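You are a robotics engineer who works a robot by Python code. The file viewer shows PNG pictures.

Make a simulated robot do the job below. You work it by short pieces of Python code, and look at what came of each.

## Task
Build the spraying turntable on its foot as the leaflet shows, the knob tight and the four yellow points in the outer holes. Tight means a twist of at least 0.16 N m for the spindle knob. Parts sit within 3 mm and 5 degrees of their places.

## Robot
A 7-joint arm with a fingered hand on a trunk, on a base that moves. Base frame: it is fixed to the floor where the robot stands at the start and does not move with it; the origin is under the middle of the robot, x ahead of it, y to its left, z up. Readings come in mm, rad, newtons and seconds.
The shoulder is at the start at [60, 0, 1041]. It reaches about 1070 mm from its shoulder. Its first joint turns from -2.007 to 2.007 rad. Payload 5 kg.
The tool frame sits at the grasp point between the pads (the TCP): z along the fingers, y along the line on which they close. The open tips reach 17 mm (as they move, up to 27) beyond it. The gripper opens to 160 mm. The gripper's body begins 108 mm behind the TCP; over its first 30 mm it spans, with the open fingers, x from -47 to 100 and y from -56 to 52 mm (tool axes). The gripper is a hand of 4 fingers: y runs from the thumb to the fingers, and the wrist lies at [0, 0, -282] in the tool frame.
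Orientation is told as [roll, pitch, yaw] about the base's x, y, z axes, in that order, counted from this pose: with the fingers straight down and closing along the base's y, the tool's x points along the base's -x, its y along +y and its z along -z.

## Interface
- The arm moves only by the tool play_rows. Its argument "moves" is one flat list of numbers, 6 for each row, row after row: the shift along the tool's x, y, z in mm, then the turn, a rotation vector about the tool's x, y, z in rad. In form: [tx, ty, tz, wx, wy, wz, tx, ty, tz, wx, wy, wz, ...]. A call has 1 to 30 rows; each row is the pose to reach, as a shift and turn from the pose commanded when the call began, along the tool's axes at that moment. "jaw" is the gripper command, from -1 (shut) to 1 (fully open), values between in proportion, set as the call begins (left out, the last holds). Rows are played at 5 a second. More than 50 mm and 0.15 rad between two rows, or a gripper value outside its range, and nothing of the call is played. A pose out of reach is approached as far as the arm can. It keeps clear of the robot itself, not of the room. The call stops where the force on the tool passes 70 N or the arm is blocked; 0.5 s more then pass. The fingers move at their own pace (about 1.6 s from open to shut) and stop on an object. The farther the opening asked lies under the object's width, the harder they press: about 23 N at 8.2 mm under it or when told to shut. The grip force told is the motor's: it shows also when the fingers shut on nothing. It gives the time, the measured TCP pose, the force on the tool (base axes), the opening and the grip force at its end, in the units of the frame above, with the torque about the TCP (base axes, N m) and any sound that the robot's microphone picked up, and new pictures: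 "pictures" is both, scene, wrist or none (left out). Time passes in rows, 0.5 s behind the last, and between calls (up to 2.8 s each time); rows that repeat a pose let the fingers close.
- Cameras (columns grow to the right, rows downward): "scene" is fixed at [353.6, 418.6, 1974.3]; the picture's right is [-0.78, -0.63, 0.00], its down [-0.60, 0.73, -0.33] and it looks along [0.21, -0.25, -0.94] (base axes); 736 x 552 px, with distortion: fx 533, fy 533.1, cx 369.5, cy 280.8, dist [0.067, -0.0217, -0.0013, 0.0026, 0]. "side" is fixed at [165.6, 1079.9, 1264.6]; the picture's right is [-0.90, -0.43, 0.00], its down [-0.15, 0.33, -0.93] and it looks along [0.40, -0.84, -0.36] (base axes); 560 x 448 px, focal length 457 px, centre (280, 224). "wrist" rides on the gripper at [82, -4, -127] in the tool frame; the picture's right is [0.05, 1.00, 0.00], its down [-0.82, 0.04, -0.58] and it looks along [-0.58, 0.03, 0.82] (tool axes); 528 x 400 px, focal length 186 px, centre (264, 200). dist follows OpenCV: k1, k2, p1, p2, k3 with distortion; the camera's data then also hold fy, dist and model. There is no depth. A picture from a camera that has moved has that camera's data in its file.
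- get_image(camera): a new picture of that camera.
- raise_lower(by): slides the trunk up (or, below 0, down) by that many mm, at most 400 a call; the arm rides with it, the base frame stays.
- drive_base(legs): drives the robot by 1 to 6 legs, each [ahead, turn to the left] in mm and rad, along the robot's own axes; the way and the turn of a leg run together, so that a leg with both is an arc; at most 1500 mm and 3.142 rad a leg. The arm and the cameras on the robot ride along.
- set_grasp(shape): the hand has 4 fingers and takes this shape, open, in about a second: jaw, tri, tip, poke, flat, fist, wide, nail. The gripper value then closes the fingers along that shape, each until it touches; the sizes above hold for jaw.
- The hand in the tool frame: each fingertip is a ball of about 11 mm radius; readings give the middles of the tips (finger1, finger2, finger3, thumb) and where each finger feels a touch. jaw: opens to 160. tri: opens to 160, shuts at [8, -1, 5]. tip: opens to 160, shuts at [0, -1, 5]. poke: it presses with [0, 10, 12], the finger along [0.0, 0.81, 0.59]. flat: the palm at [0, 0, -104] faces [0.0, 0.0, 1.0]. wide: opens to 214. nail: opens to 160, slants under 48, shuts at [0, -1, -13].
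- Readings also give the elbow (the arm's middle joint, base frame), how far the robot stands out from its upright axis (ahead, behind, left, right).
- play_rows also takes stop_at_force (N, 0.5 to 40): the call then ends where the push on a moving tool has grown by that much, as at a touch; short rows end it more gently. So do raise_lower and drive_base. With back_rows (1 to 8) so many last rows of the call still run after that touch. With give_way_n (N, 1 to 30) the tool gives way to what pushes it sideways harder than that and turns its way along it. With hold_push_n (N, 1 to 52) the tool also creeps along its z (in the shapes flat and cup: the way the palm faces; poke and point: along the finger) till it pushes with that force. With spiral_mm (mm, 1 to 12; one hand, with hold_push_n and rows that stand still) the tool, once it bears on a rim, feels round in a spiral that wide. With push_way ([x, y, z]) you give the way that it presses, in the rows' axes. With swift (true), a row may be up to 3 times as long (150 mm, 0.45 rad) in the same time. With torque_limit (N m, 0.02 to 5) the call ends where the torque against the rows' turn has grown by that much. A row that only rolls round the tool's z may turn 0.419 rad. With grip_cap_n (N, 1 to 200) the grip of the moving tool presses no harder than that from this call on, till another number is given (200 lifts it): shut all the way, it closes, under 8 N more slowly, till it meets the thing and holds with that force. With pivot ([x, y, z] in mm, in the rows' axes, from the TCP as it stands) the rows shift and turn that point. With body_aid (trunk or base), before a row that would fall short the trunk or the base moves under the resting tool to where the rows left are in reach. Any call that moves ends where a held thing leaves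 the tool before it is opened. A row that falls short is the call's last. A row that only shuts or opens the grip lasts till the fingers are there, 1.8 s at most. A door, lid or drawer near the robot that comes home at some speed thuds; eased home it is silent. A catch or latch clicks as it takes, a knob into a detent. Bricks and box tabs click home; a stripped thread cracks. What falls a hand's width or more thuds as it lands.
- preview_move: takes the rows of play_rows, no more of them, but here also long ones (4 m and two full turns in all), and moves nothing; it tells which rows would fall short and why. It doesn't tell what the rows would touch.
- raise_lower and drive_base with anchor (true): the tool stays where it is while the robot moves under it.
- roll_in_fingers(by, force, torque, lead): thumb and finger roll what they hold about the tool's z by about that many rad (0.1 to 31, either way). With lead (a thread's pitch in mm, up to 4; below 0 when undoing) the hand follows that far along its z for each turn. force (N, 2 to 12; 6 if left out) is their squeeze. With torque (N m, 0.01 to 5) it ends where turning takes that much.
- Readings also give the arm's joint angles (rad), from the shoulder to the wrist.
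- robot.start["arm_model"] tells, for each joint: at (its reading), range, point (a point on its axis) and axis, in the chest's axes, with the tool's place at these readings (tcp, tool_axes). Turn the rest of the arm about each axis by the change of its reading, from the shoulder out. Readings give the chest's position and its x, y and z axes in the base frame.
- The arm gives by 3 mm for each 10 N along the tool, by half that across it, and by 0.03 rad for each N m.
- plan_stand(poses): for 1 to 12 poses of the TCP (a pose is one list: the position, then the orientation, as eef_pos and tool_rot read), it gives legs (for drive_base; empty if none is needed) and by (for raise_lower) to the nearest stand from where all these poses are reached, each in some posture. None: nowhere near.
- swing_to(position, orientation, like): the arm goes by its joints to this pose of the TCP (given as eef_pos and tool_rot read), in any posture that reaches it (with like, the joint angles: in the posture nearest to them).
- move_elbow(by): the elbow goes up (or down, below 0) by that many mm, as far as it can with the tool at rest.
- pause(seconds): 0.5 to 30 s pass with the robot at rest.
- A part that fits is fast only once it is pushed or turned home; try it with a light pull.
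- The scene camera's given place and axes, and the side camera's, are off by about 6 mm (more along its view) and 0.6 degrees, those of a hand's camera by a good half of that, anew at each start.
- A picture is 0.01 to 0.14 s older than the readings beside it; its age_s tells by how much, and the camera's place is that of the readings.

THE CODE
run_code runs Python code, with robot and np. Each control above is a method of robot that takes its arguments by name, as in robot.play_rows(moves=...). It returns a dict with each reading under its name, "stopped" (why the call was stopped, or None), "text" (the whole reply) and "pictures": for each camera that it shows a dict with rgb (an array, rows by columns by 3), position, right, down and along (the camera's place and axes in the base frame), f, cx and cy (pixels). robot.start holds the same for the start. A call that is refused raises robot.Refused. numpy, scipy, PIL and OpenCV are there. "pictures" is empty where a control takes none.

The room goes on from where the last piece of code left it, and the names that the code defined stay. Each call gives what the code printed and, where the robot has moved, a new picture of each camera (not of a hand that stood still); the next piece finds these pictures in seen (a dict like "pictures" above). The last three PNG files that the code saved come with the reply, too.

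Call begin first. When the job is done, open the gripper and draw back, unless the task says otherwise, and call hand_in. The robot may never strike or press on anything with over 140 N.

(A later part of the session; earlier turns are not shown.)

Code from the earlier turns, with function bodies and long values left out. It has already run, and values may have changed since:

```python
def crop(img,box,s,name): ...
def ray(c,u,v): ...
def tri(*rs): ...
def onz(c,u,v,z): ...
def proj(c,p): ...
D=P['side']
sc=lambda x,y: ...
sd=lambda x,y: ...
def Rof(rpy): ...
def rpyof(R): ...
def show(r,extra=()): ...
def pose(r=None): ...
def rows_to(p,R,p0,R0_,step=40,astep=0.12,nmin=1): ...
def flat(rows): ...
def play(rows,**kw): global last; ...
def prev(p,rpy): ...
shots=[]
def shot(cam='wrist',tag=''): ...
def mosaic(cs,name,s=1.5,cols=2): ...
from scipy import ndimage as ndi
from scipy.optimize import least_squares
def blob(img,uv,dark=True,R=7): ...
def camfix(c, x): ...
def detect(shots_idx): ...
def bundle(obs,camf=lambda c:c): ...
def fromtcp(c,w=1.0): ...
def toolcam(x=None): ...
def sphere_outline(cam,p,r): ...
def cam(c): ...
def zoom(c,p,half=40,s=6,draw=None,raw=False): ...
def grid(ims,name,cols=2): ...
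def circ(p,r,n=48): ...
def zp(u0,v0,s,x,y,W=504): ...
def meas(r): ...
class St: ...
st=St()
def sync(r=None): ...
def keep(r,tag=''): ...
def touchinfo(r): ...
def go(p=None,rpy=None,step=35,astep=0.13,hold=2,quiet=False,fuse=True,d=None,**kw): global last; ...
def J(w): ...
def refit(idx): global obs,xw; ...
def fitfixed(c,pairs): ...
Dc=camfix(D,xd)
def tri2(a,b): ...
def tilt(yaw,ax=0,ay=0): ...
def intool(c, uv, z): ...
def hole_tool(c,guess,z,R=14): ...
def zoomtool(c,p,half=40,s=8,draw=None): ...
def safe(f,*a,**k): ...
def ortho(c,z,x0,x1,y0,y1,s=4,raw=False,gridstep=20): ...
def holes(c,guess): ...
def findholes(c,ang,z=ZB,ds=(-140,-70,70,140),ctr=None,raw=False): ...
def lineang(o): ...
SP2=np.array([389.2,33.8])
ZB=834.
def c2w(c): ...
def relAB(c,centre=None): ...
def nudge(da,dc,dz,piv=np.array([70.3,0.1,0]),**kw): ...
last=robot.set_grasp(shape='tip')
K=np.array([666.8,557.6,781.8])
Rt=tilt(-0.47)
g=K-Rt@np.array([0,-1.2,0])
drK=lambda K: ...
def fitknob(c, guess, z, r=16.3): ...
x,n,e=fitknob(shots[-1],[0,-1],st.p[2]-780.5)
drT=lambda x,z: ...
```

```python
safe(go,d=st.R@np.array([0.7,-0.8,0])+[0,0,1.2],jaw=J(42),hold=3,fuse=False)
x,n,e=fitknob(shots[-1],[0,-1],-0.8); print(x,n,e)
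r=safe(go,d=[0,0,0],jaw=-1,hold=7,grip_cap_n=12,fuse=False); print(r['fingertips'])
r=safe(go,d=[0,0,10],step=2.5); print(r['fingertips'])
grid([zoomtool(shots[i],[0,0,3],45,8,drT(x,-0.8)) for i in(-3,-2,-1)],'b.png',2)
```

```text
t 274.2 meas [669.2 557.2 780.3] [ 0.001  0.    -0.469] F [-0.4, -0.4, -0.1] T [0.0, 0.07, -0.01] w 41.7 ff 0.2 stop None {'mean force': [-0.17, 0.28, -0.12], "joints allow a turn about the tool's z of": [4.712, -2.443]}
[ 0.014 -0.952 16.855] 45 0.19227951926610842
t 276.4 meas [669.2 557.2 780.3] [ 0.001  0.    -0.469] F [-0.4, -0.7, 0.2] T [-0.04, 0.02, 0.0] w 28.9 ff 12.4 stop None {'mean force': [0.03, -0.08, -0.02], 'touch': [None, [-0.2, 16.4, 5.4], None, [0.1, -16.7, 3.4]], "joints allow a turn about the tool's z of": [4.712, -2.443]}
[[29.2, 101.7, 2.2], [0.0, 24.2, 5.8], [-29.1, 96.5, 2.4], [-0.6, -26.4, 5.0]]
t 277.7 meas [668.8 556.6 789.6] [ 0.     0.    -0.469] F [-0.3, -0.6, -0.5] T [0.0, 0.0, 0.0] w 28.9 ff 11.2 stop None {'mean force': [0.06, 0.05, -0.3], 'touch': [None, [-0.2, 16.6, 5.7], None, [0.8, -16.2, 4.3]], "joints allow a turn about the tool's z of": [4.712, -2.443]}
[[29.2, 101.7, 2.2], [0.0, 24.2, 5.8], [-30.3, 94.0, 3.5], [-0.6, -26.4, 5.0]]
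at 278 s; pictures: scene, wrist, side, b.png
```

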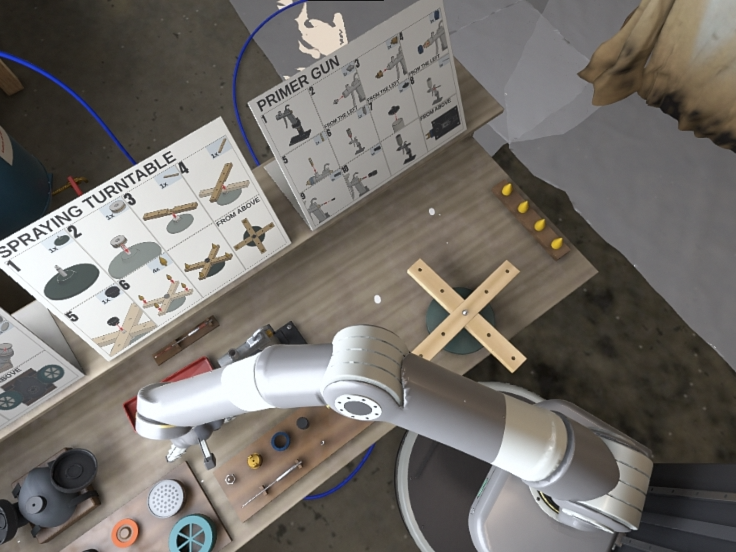

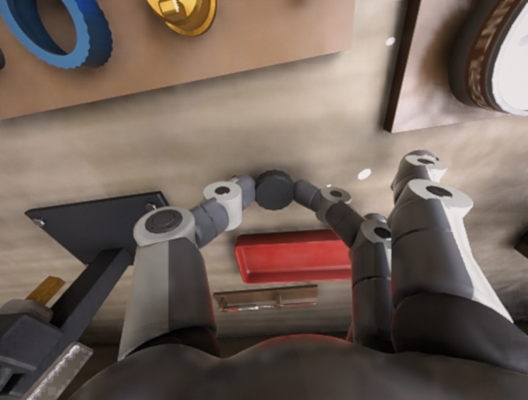

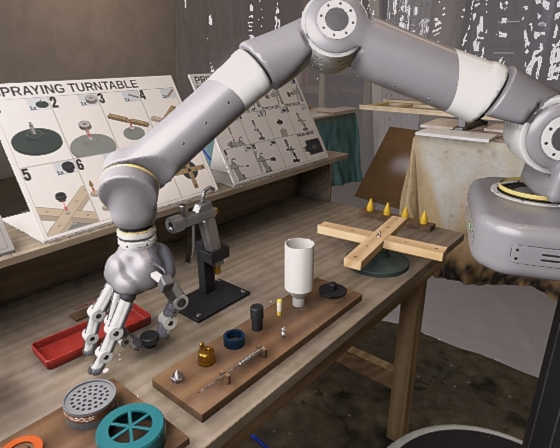

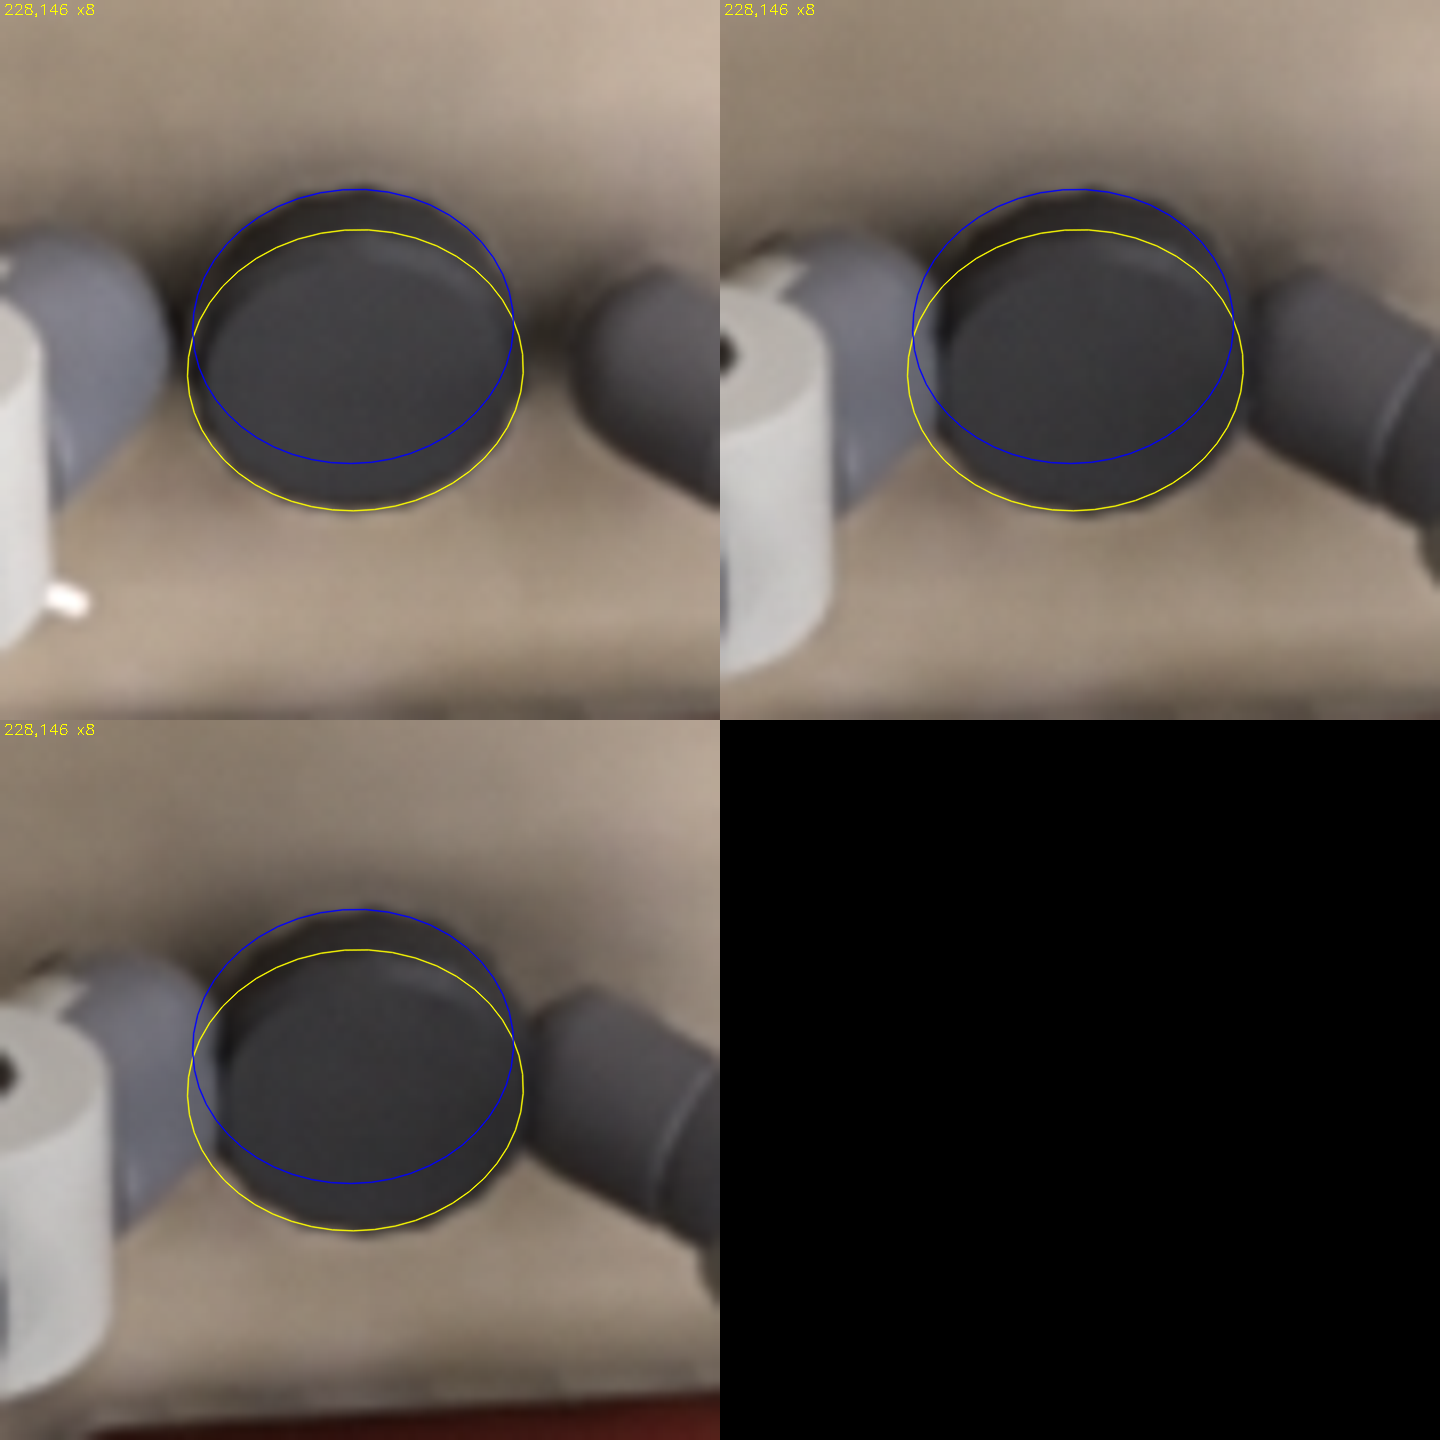

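```python
go(d=[-5,3,40],step=10)
go([620,570,910],step=15)
go([530,510,985],step=20)
go([440,200,985],tilt(0.3),step=22)
print(last['joint angles'])
go([415,34+15,905],tilt(0.6),step=18)
print(last['joint angles'])
angA=-0.122
def crossfit(c,ang=None,z=None):
    ang=angA if ang is None else ang; z=ZB if z is None else z
    oa=findholes(c,ang,z,ctr=SP2); ob_=findholes(c,ang+np.pi/2,z,ctr=SP2)
    M=[];Wp=[]
    for d,p in oa.items(): M.append([d,0]);Wp.append(p)
    for d,p in ob_.items(): M.append([0,d]);Wp.append(p)
    M=np.array(M,float);Wp=np.array(Wp)
    if len(M)<2: return None
    zm=M[:,0]+1j*M[:,1]; zw=Wp[:,0]+1j*Wp[:,1]
    co=np.linalg.lstsq(np.c_[zm,np.ones(len(zm))],zw,rcond=None)[0]
    return dict(ang=round(float(np.angle(co[0])),4),s=round(abs(co[0]),4),c=np.array([co[1].real,co[1].imag]).round(2),n=len(M),e=np.abs(zm*co[0]+co[1]-zw).max().round(2))
print(crossfit(shots[-1]))
X,Y=SP2
dr2=[(circ([X,Y,847.3],3.3),(255,0,0)),(circ([X,Y,834.3],6),(0,255,0))]
grid([zoom(shots[-1],[X,Y,847],45,8,dr2),zoomtool(shots[-1],[0,0,3],45,8,drT([-0.3,0.5,16.8],-0.8))],'b.png',2)
```

```text
t 279.2 meas [664.  559.7 828.8] [ 0.     0.001 -0.472] F [-0.9, 0.8, 0.8] T [0.0, 0.02, -0.02] w 28.9 ff 12.8 stop None {'mean force': [-0.21, -0.31, -0.38], 'touch': [None, [0.2, 16.4, 7.4], None, [0.0, -16.0, 4.2]], "joints allow a turn about the tool's z of": [4.887, -2.443]}
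t 281.4 meas [619.  569.5 909.6] [-0.     0.001 -0.468] F [-0.7, 0.1, -0.2] T [-0.06, 0.02, -0.03] w 28.9 ff 12.1 stop None {'mean force': [-0.08, -0.06, -0.03], 'touch': [None, [-0.2, 16.3, 6.0], None, [-0.4, -15.9, 3.6]], "joints allow a turn about the tool's z of": [5.061, -2.618]}
t 283.5 meas [529.9 510.5 984.7] [ 0.001  0.001 -0.469] F [0.5, -0.3, -1.2] T [0.0, -0.02, -0.02] w 28.9 ff 11.8 stop None {'mean force': [-0.23, -0.27, -0.22], 'touch': [None, [0.5, 16.9, 5.9], None, [0.1, -16.0, 3.8]], "joints allow a turn about the tool's z of": [5.585, -2.618]}
t 286.9 meas [441.  200.7 986.3] [-0.003  0.     0.301] F [1.0, 0.1, 0.3] T [-0.04, 0.01, 0.01] w 28.9 ff 12.4 stop None {'mean force': [-0.22, -0.63, -0.49], 'touch': [None, [0.9, 17.4, 6.8], None, [0.6, -16.2, 4.6]], "joints allow a turn about the tool's z of": [5.061, -0.873]}
[0.733, 0.045, 0.585, 2.34, -0.276, 0.888, -2.107]
t 289.5 meas [414.9  50.9 905.5] [-0.005  0.     0.598] F [-0.3, 0.2, 0.0] T [0.01, -0.01, -0.01] w 28.9 ff 11.7 stop None {'mean force': [-0.04, -0.8, -0.47], 'touch': [None, [0.0, 16.6, 5.4], None, [0.6, -16.2, 4.1]], "joints allow a turn about the tool's z of": [6.283, -0.873]}
[1.004, 0.272, 0.449, 2.361, -0.393, 0.628, -2.583]
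{'ang': -0.124, 's': np.float64(1.0024), 'c': array([389.53,  34.05]), 'n': 3, 'e': np.float64(0.51)}
at 289 s; pictures: scene, wrist, side, b.png
```

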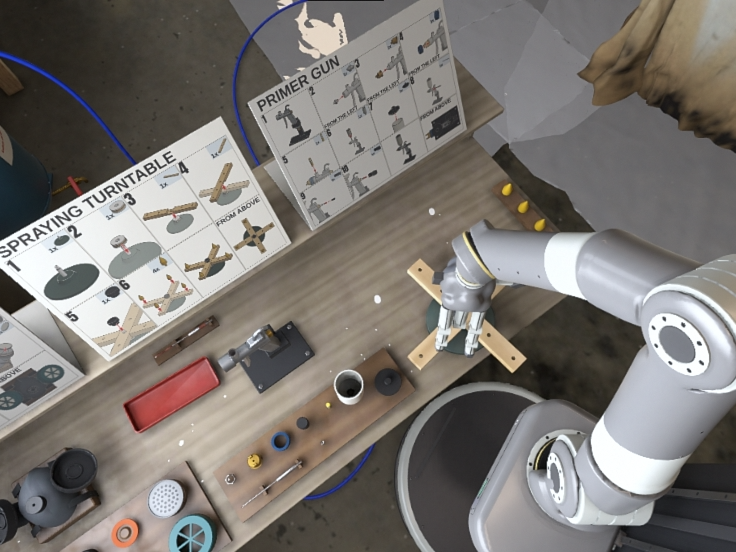

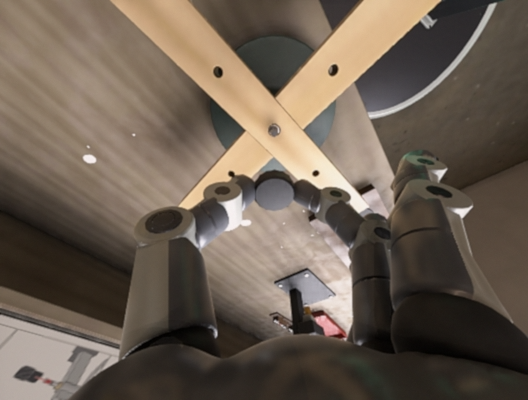

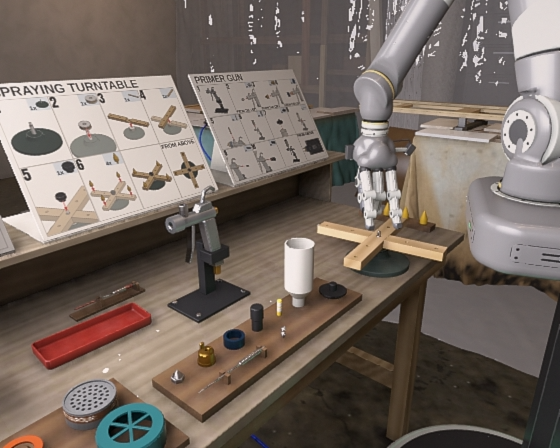

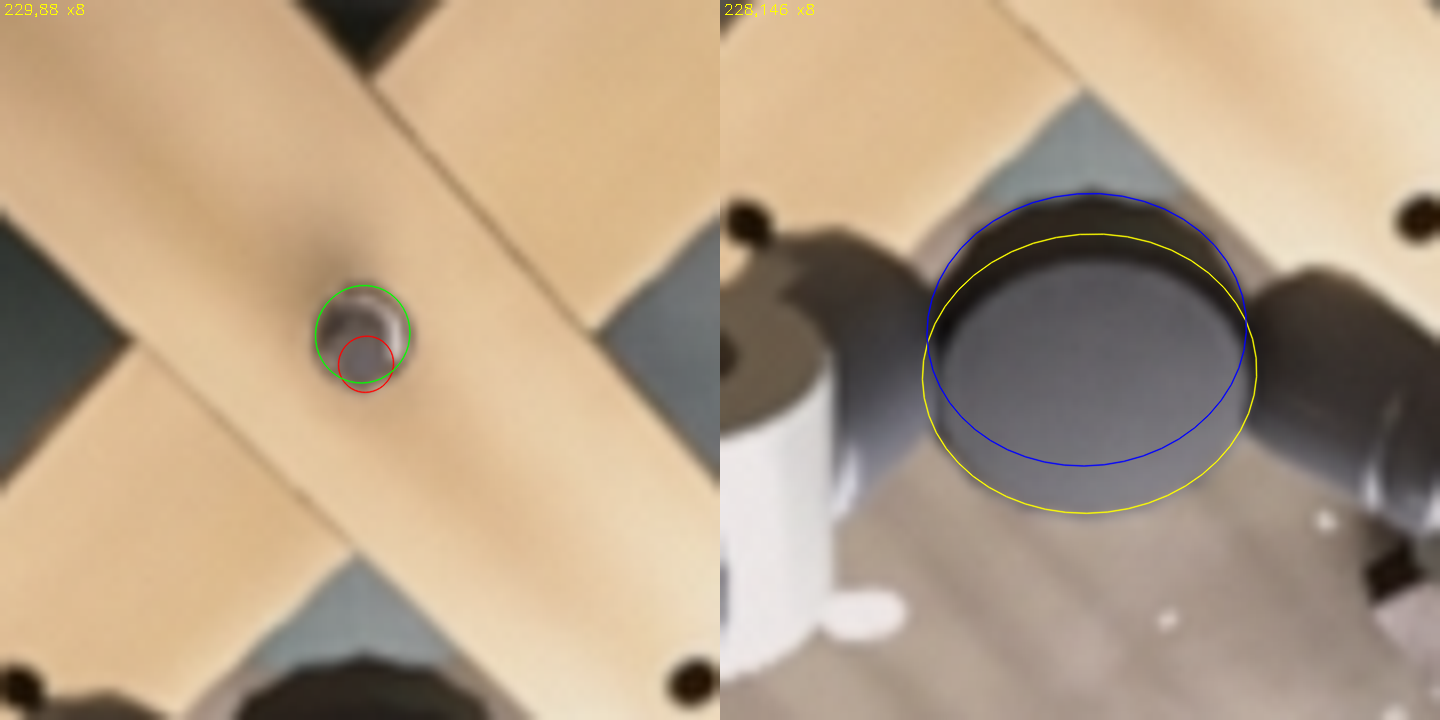

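```python
kT=np.array([-0.3,0.4,20.])
Rt=tilt(0.66)
g=np.r_[SP2,0]-Rt@kT
go([g[0],g[1],885],Rt,step=8)
go([g[0],g[1],872],Rt,step=4,stop_at_force=3)
for c in shots[-2:]:
    p,R=c2w(c); print(crossfit(c),p+R@kT)
c=shots[-1]; f=crossfit(c); p,R=c2w(c); e=f['c']-(p+R@kT)[:2]; print(e)
crop(c['rgb'],(130,60,420,260),5,'a.png')
```

```text
t 291.1 meas [388.5  33.9 885.7] [-0.    -0.     0.662] F [-0.6, -0.1, 0.0] T [0.02, 0.0, -0.02] w 28.9 ff 11.4 stop None {'mean force': [-0.4, -0.16, 0.05], 'touch': [None, [-0.4, 16.3, 6.0], None, [0.4, -16.9, 4.2]], "joints allow a turn about the tool's z of": [6.283, -0.873]}
t 292.4 meas [388.9  33.3 872.1] [-0.002 -0.001  0.663] F [0.0, -0.6, -0.4] T [0.02, -0.04, 0.0] w 28.9 ff 12.3 stop None {'mean force': [0.32, -0.02, -0.03], 'touch': [None, [0.6, 15.8, 5.8], None, [-0.1, -16.3, 4.1]], "joints allow a turn about the tool's z of": [6.283, -0.873]}
{'ang': -0.123, 's': np.float64(1.0087), 'c': array([388.97,  34.57]), 'n': 4, 'e': np.float64(0.2)} [388.527  34.676 865.651]
{'ang': -0.1236, 's': np.float64(1.0061), 'c': array([389.07,  34.02]), 'n': 4, 'e': np.float64(0.21)} [388.917  33.928 852.165]
[0.153 0.092]
at 292 s; pictures: scene, wrist, side, a.png
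```

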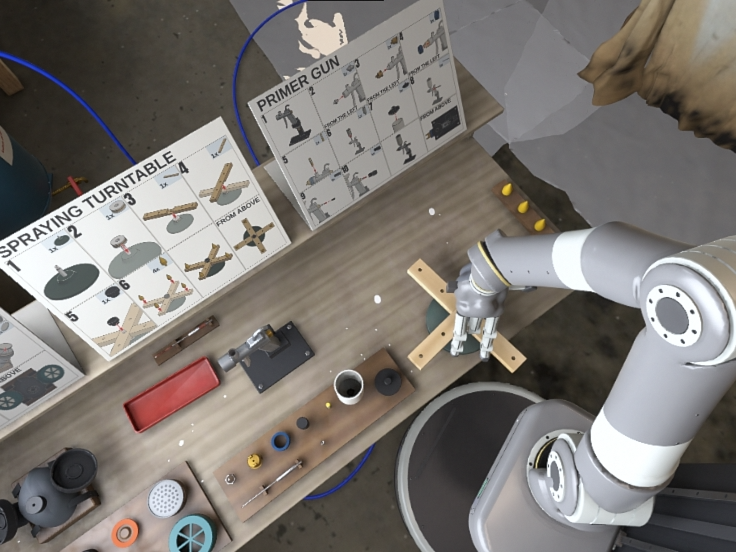

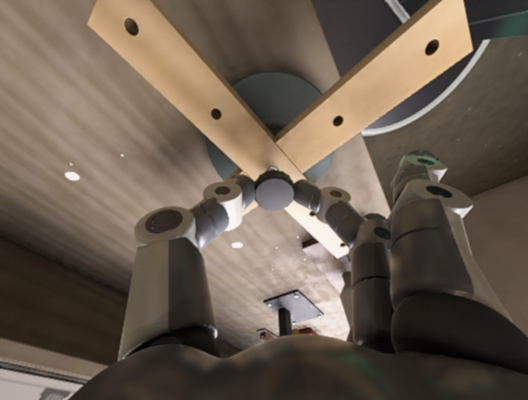

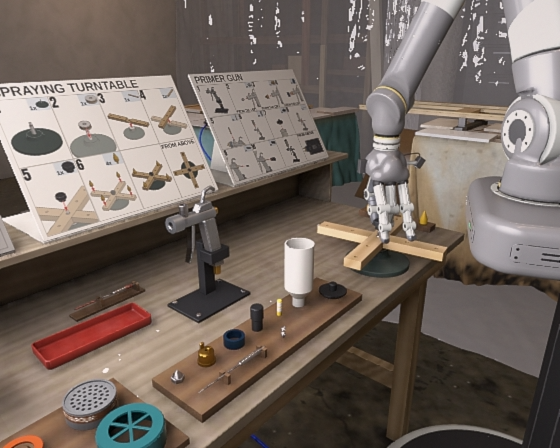

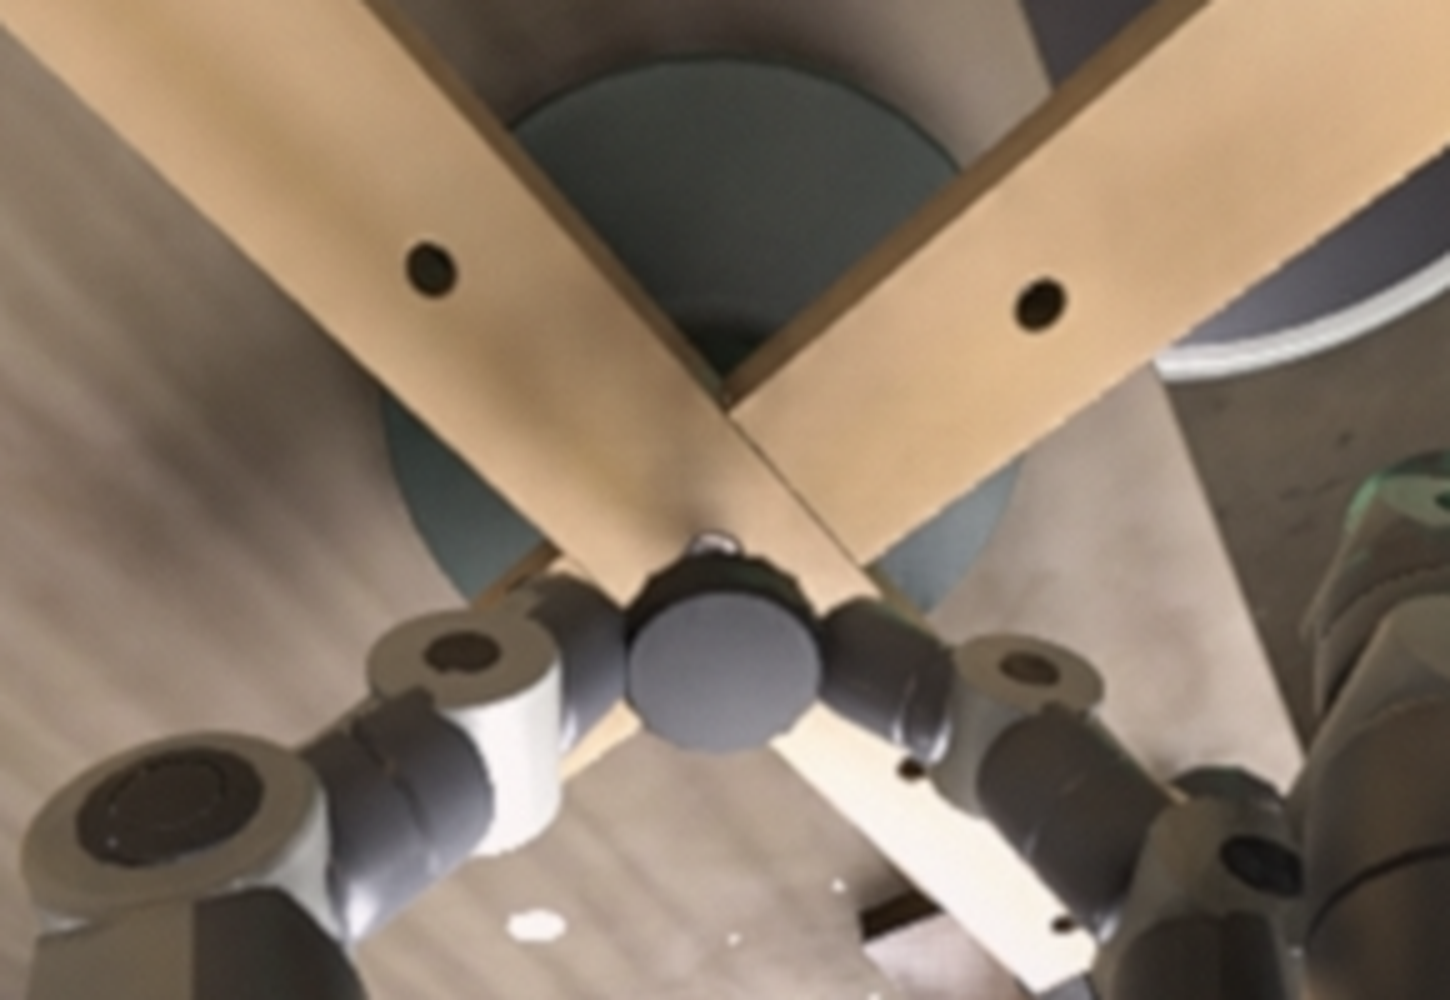

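```python
r=go(d=[0,0,-17],step=0.7,hold=0,stop_at_force=2.5,fuse=False)
print(r['text'])
c=shots[-1]; f=crossfit(c); p,R=c2w(c); print(f,p+R@kT)
grid([zoomtool(shots[i],[0,0,3],45,8,drT([-0.3,0.5,16.8],-0.8)) for i in(-2,-1)],'b.png',2)
```

```text
t 297.0 meas [388.6  33.5 859.7] [-0.001 -0.001  0.662] F [1.0, 0.3, -0.2] T [0.0, 0.01, 0.0] w 28.8 ff 12.0 stop stopped in row 20: the force on the tool changed by as much as was asked; the commanded pose now lies on the row's line, as far along as the tool got {'touch': [None, [0.5, 15.9, 5.7], None, [0.9, -16.3, 4.2]], "joints allow a turn about the tool's z of": [6.283, -0.873], 'stopped in row 20': "the force on the tool changed by as much as was asked; the commanded pose now lies on the row's line, as far along as the tool got"}
time_s: 297.0
eef_pos: [389.0, 32.2, 859.5]
tool_rot: [0.001, 0.0, 0.662]
contact_force: [1.0, 0.3, -0.2]
torque: [0.0, 0.01, 0.0]
grip_width: 28.8
finger_force: 12.0
shape: tip
fingertips: [[29.2, 101.7, 2.2], [0.0, 24.2, 5.8], [-30.3, 94.0, 3.5], [-0.7, -26.3, 4.3]]
touch: [-, [0.5, 15.9, 5.7], -, [0.9, -16.3, 4.2]]
joint angles: [1.014, 0.372, 0.375, 2.409, -0.463, 0.468, -2.58]
elbow: [205.9, 88.9, 1487.0]
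joints allow a turn about the tool's z of: [6.283, -0.873]
trunk travel left (down, up): [-750.0, 240.0]
robot x, y, heading: [25.5, 207.0, 0.123]
stands out: [401.0, 302.0, 345.0, 345.0]
chest position: [27.0, 208.2, 1140.8]
chest axes: [[0.993, 0.1182, -0.0001], [-0.1182, 0.993, 0.0], [0.0001, 0.0, 1.0]]
stopped in row 20: the force on the tool changed by as much as was asked; the commanded pose now lies on the row's line, as far along as the tool got
{'ang': -0.1234, 's': np.float64(1.0117), 'c': array([389.06,  34.82]), 'n': 4, 'e': np.float64(0.3)} [388.672  34.124 839.784]
at 297 s; pictures: scene, wrist, side, b.png
```

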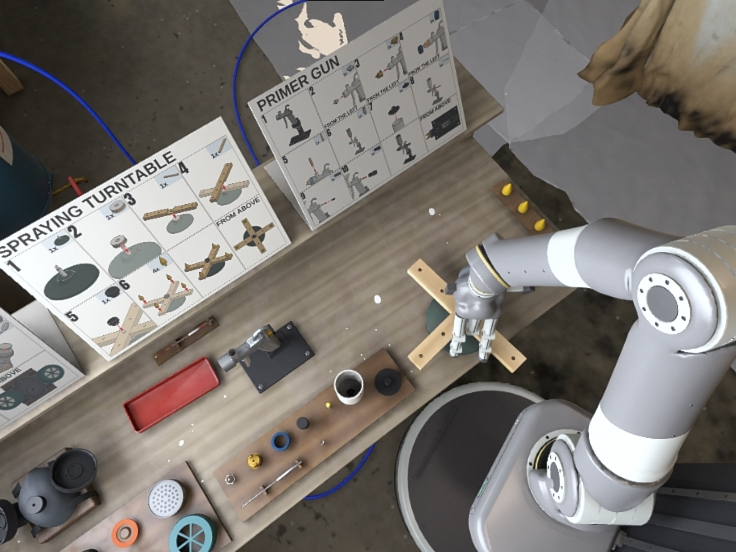

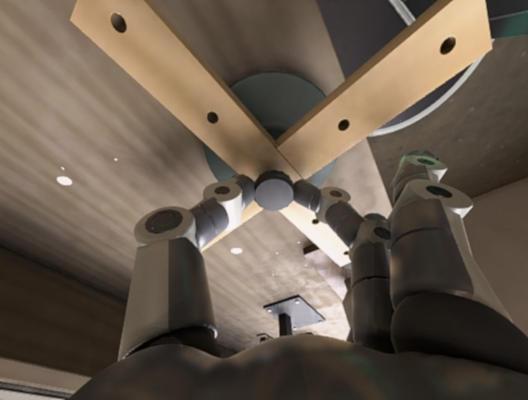

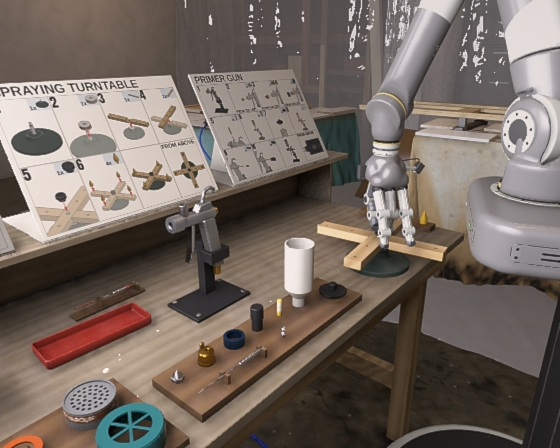

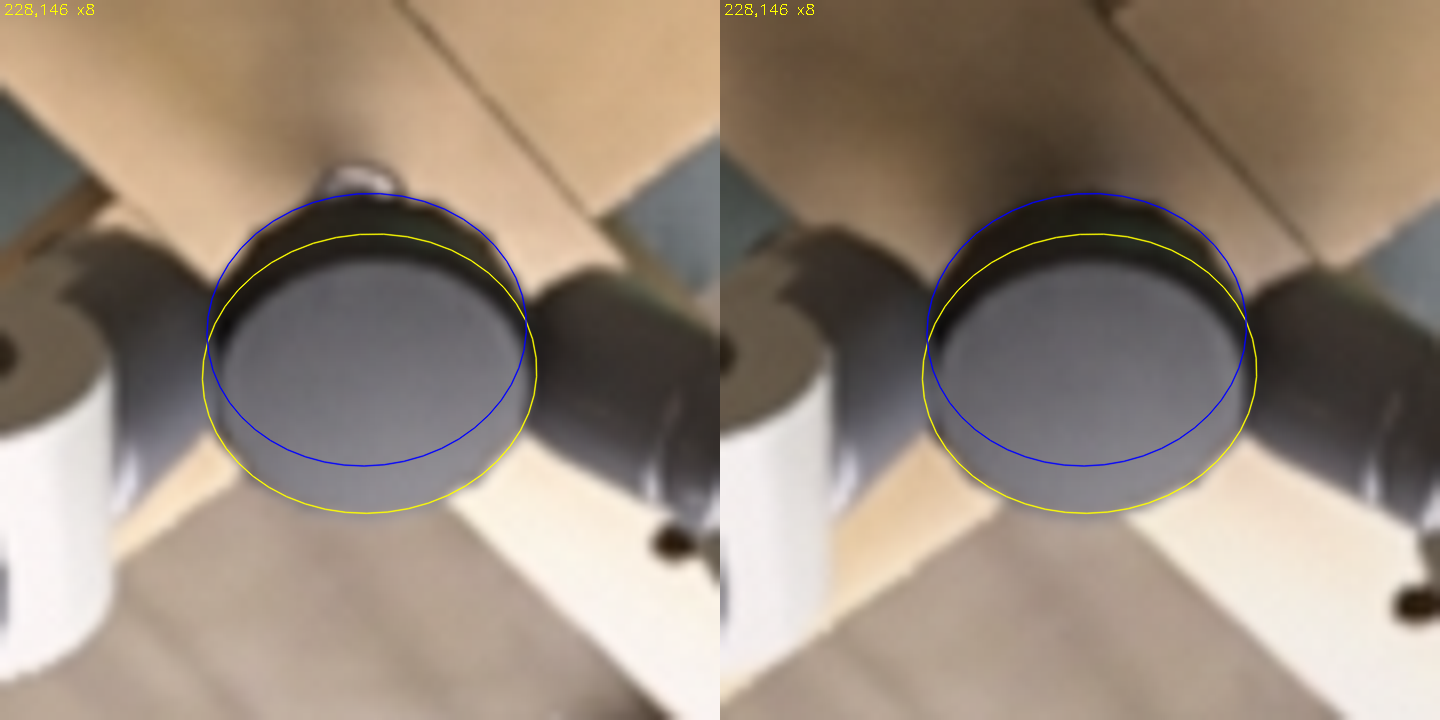

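```python
def turn(a,push=3,lim=0.1,rate=0.14,piv=(-0.2,0.3,0),**kw):
    n=int(np.ceil(abs(a)/rate)); rows=[[0,0,0,0,0,a*i/n] for i in range(1,n+1)]
    if push: kw['hold_push_n']=push
    if lim: kw['torque_limit']=lim
    r=play(rows,pivot=list(piv),pictures='wrist',**kw); sync(r); keep(r)
    print('t',r['time_s'],'p',st.p.round(1),rpyof(st.R),'F',r['contact_force'],'T',r['torque'],'w',r['grip_width'],r['finger_force'],'j7',r['joint angles'][6],'stop',r['stopped'],{k:v for k,v in touchinfo(r).items() if 'joints' not in k and 'stopped' not in k})
    return r
r=turn(1.4)
if not r['stopped']: r=turn(1.7)
grid([zoomtool(shots[i],[0,0,3],45,8,drT([-0.3,0.5,16.8],-0.8)) for i in(-2,-1)],'b.png',2)
```

```text
t 299.4 p [389.3  32.2 858.6] [ 0.002 -0.005 -0.737] F [3.7, -0.2, 2.8] T [0.02, -0.01, 0.01] w 28.8 11.4 j7 -1.454 stop None {'touch': [None, [-0.1, 15.9, 5.5], None, [0.5, -16.3, 4.4]]}
t 302.4 p [387.4  32.1 858.9] [ 0.006 -0.    -2.447] F [1.5, -2.6, 3.5] T [-0.01, -0.02, 0.03] w 28.8 12.1 j7 -0.113 stop None {'touch': [None, [0.1, 15.7, 5.6], None, [0.4, -16.0, 4.7]]}
at 302 s; pictures: scene, wrist, side, b.png
```

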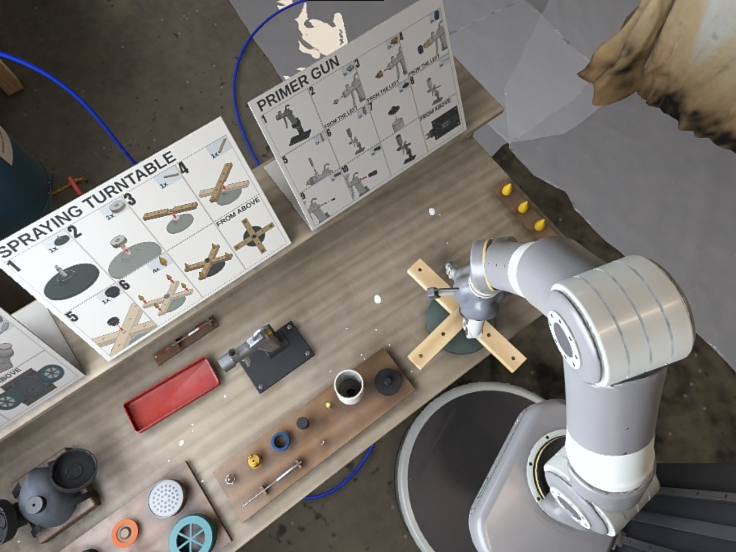

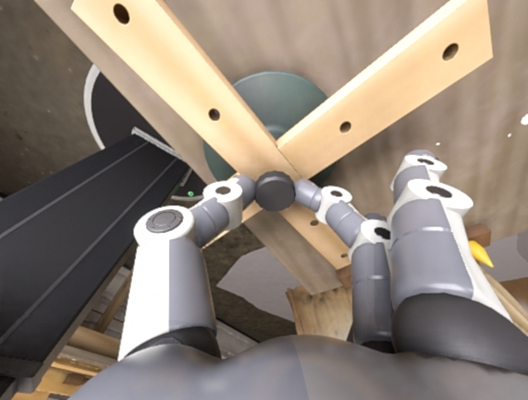

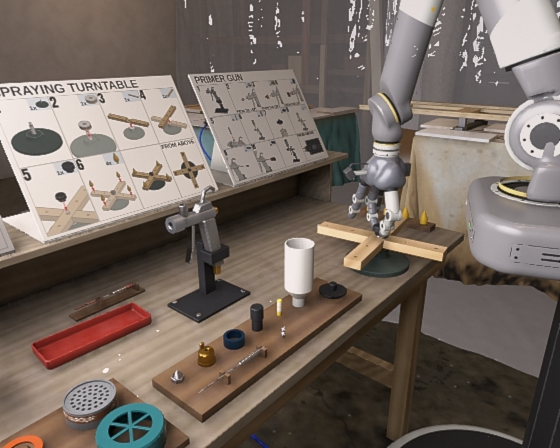

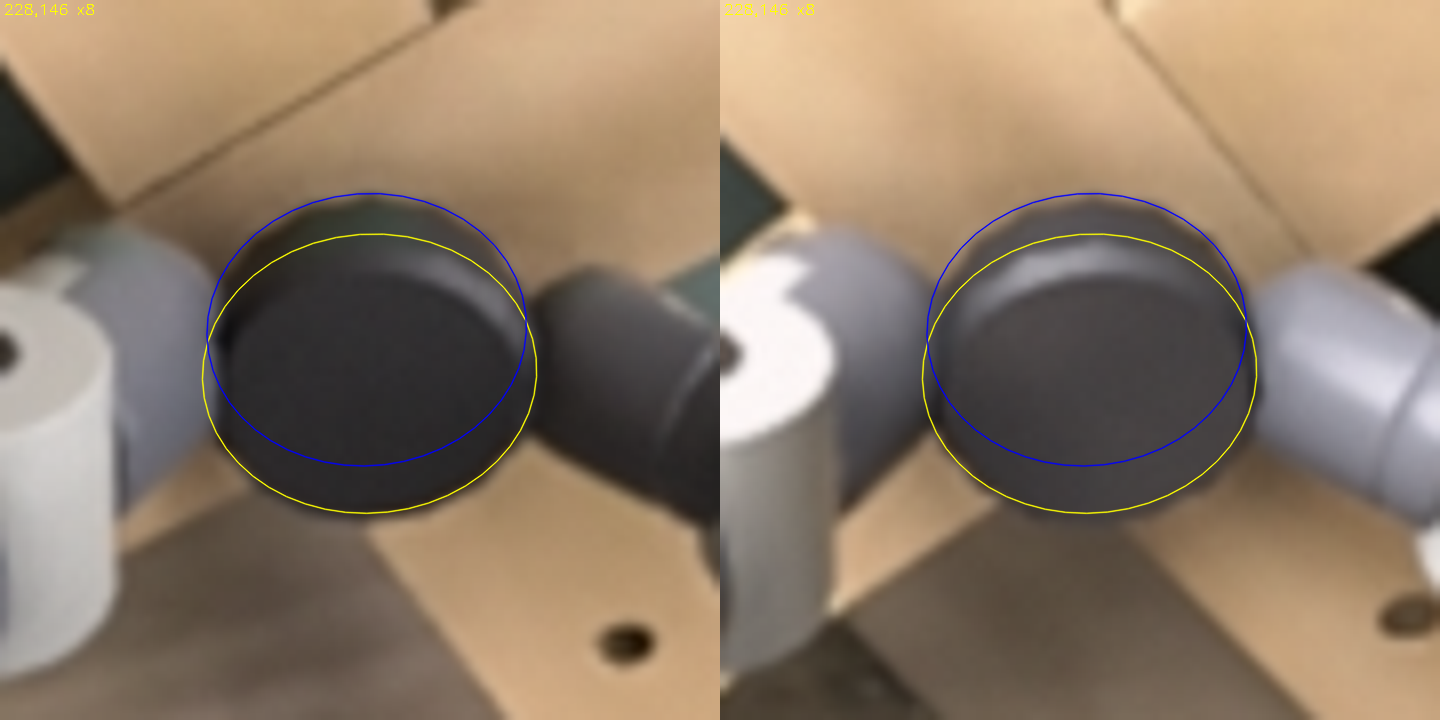

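```python
for c in shots[-3:]:
    p,R=c2w(c); print(crossfit(c),p+R@kT)
r=turn(1.6)
if not r['stopped']: r=turn(1.5)
for c in shots[-2:]:
    p,R=c2w(c); print(crossfit(c),p+R@kT)
print(r['joint angles'],r["joints allow a turn about the tool's z of"])
grid([zoomtool(shots[i],[0,0,3],45,8,drT([-0.3,0.5,16.8],-0.8)) for i in(-2,-1)],'b.png',2)
```

```text
{'ang': -0.1234, 's': np.float64(1.0117), 'c': array([389.06,  34.82]), 'n': 4, 'e': np.float64(0.3)} [388.672  34.124 839.784]
{'ang': -0.1243, 's': np.float64(1.0026), 'c': array([389.73,  33.27]), 'n': 5, 'e': np.float64(0.37)} [389.93   32.287 838.612]
{'ang': -0.1245, 's': np.float64(1.0121), 'c': array([387.77,  31.27]), 'n': 4, 'e': np.float64(0.22)} [387.433  31.49  838.986]
t 305.2 p [388.5  33.4 858.1] [0.004 0.002 2.243] F [-0.5, -0.3, 2.1] T [-0.03, 0.03, 0.07] w 28.2 11.8 j7 1.098 stop None {'touch': [None, [-0.3, 15.8, 6.5], None, [0.3, -15.8, 4.1]]}
t 307.7 p [389.1  33.5 857.2] [-0.     0.     0.741] F [1.4, 0.0, 3.3] T [0.01, 0.01, 0.0] w 28.1 11.9 j7 2.224 stop None {'touch': [None, [0.4, 17.1, 5.6], None, [1.0, -15.4, 3.2]]}
{'ang': -0.1273, 's': np.float64(1.0049), 'c': array([388.16,  33.71]), 'n': 6, 'e': np.float64(0.45)} [387.969  33.63  838.07 ]
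{'ang': -0.13, 's': np.float64(0.9985), 'c': array([388.73,  34.21]), 'n': 5, 'e': np.float64(0.76)} [389.089  34.086 837.16 ]
[-0.356, 0.723, -1.134, 2.407, 0.888, 0.852, 2.224] [1.571, -6.283]
at 308 s; pictures: scene, wrist, side, b.png
```

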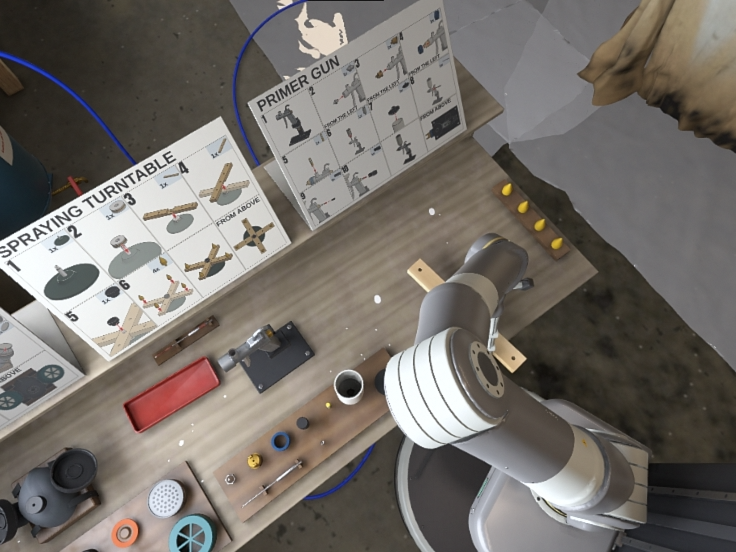

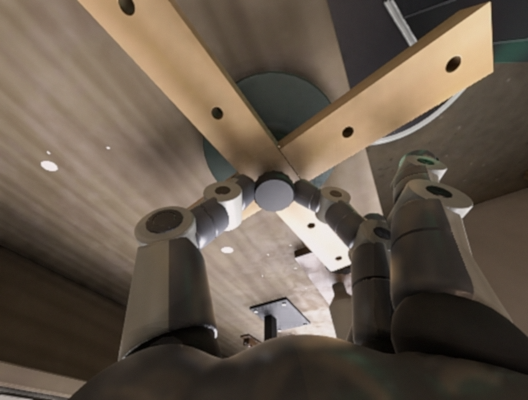

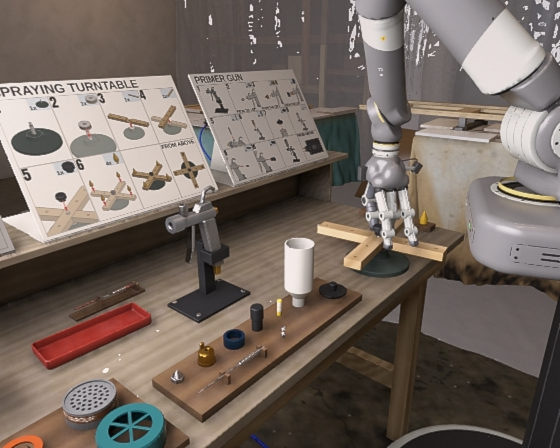

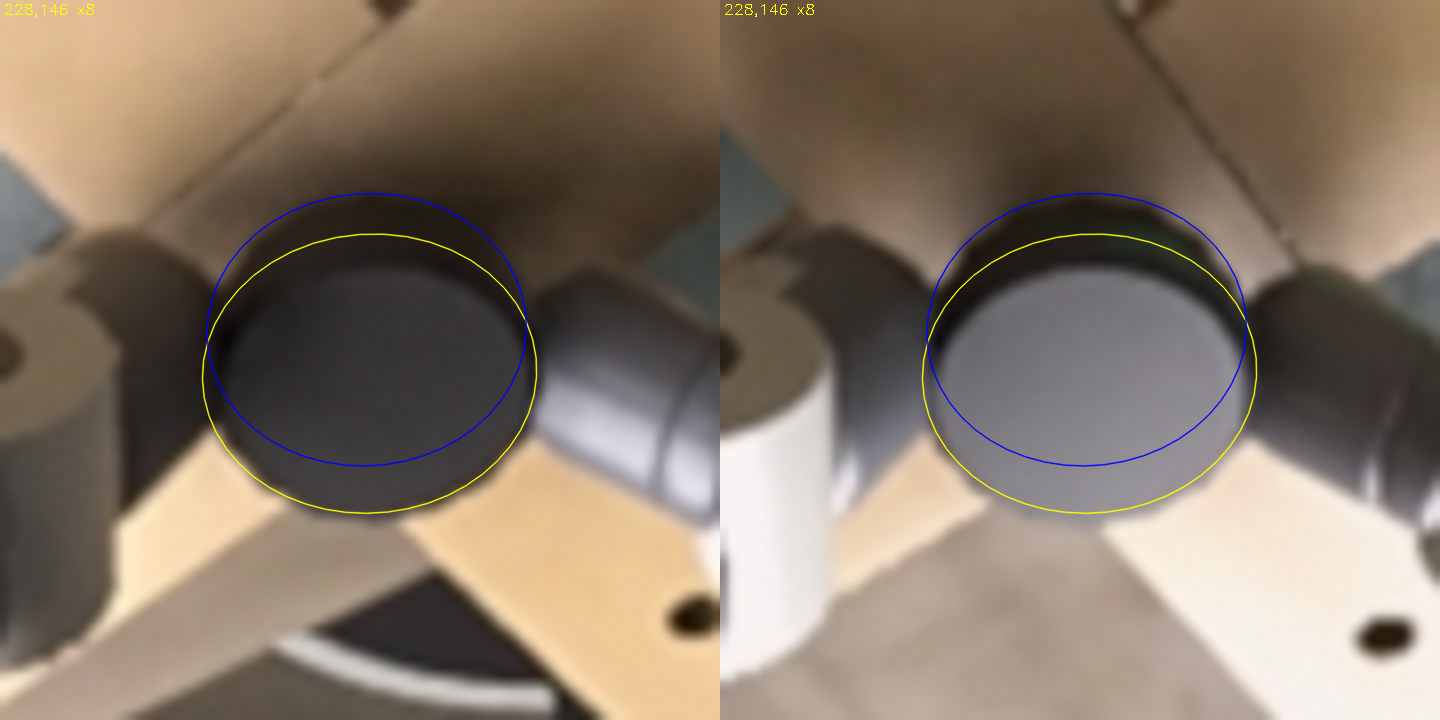

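```python
def rewind(a,z,w=44):
    # open, turn back by a (rad) about the spindle, end centred at height z
    safe(go,d=[0,0,0.8],jaw=J(w),hold=4,fuse=False,quiet=True)
    y=rpyof(st.R)[2]; n=int(np.ceil(a/2.2))
    for i in range(1,n+1):
        R=tilt(y+a*i/n); g=np.r_[SPc,0]-R@np.array([0,-0.6,0])
        go([g[0],g[1],z+1],R,astep=0.145,hold=1 if i<n else 2,quiet=i<n)
    x,_,_=fitknob(shots[-1],[0,-1],st.p[2]-ZK); print('knob in tool',x)
    return x
SPc=np.array([388.8,33.7]); ZK=858.
x=rewind(6.25,858)
print(last['joint angles'],last['elbow'])
print(crossfit(shots[-1]))
grid([zoomtool(shots[-1],[0,0,3],60,8,drT(x,st.p[2]-ZK))],'b.png',1)
```

```text
t 319.8 meas [388.8  33.6 858. ] [0.    0.    0.709] F [-0.3, -0.1, -1.3] T [0.02, -0.01, 0.04] w 44.0 ff 0.1 stop None {'mean force': [-0.15, 0.17, 0.12], "joints allow a turn about the tool's z of": [6.283, -0.873]}
knob in tool [-1.367 -0.085 17.062]
[1.035, 0.379, 0.4, 2.409, -0.49, 0.471, -2.597] [210.2, 83.0, 1485.0]
{'ang': -0.1242, 's': np.float64(0.9961), 'c': array([388.36,  33.6 ]), 'n': 5, 'e': np.float64(0.85)}
at 320 s; pictures: scene, wrist, side, b.png
```

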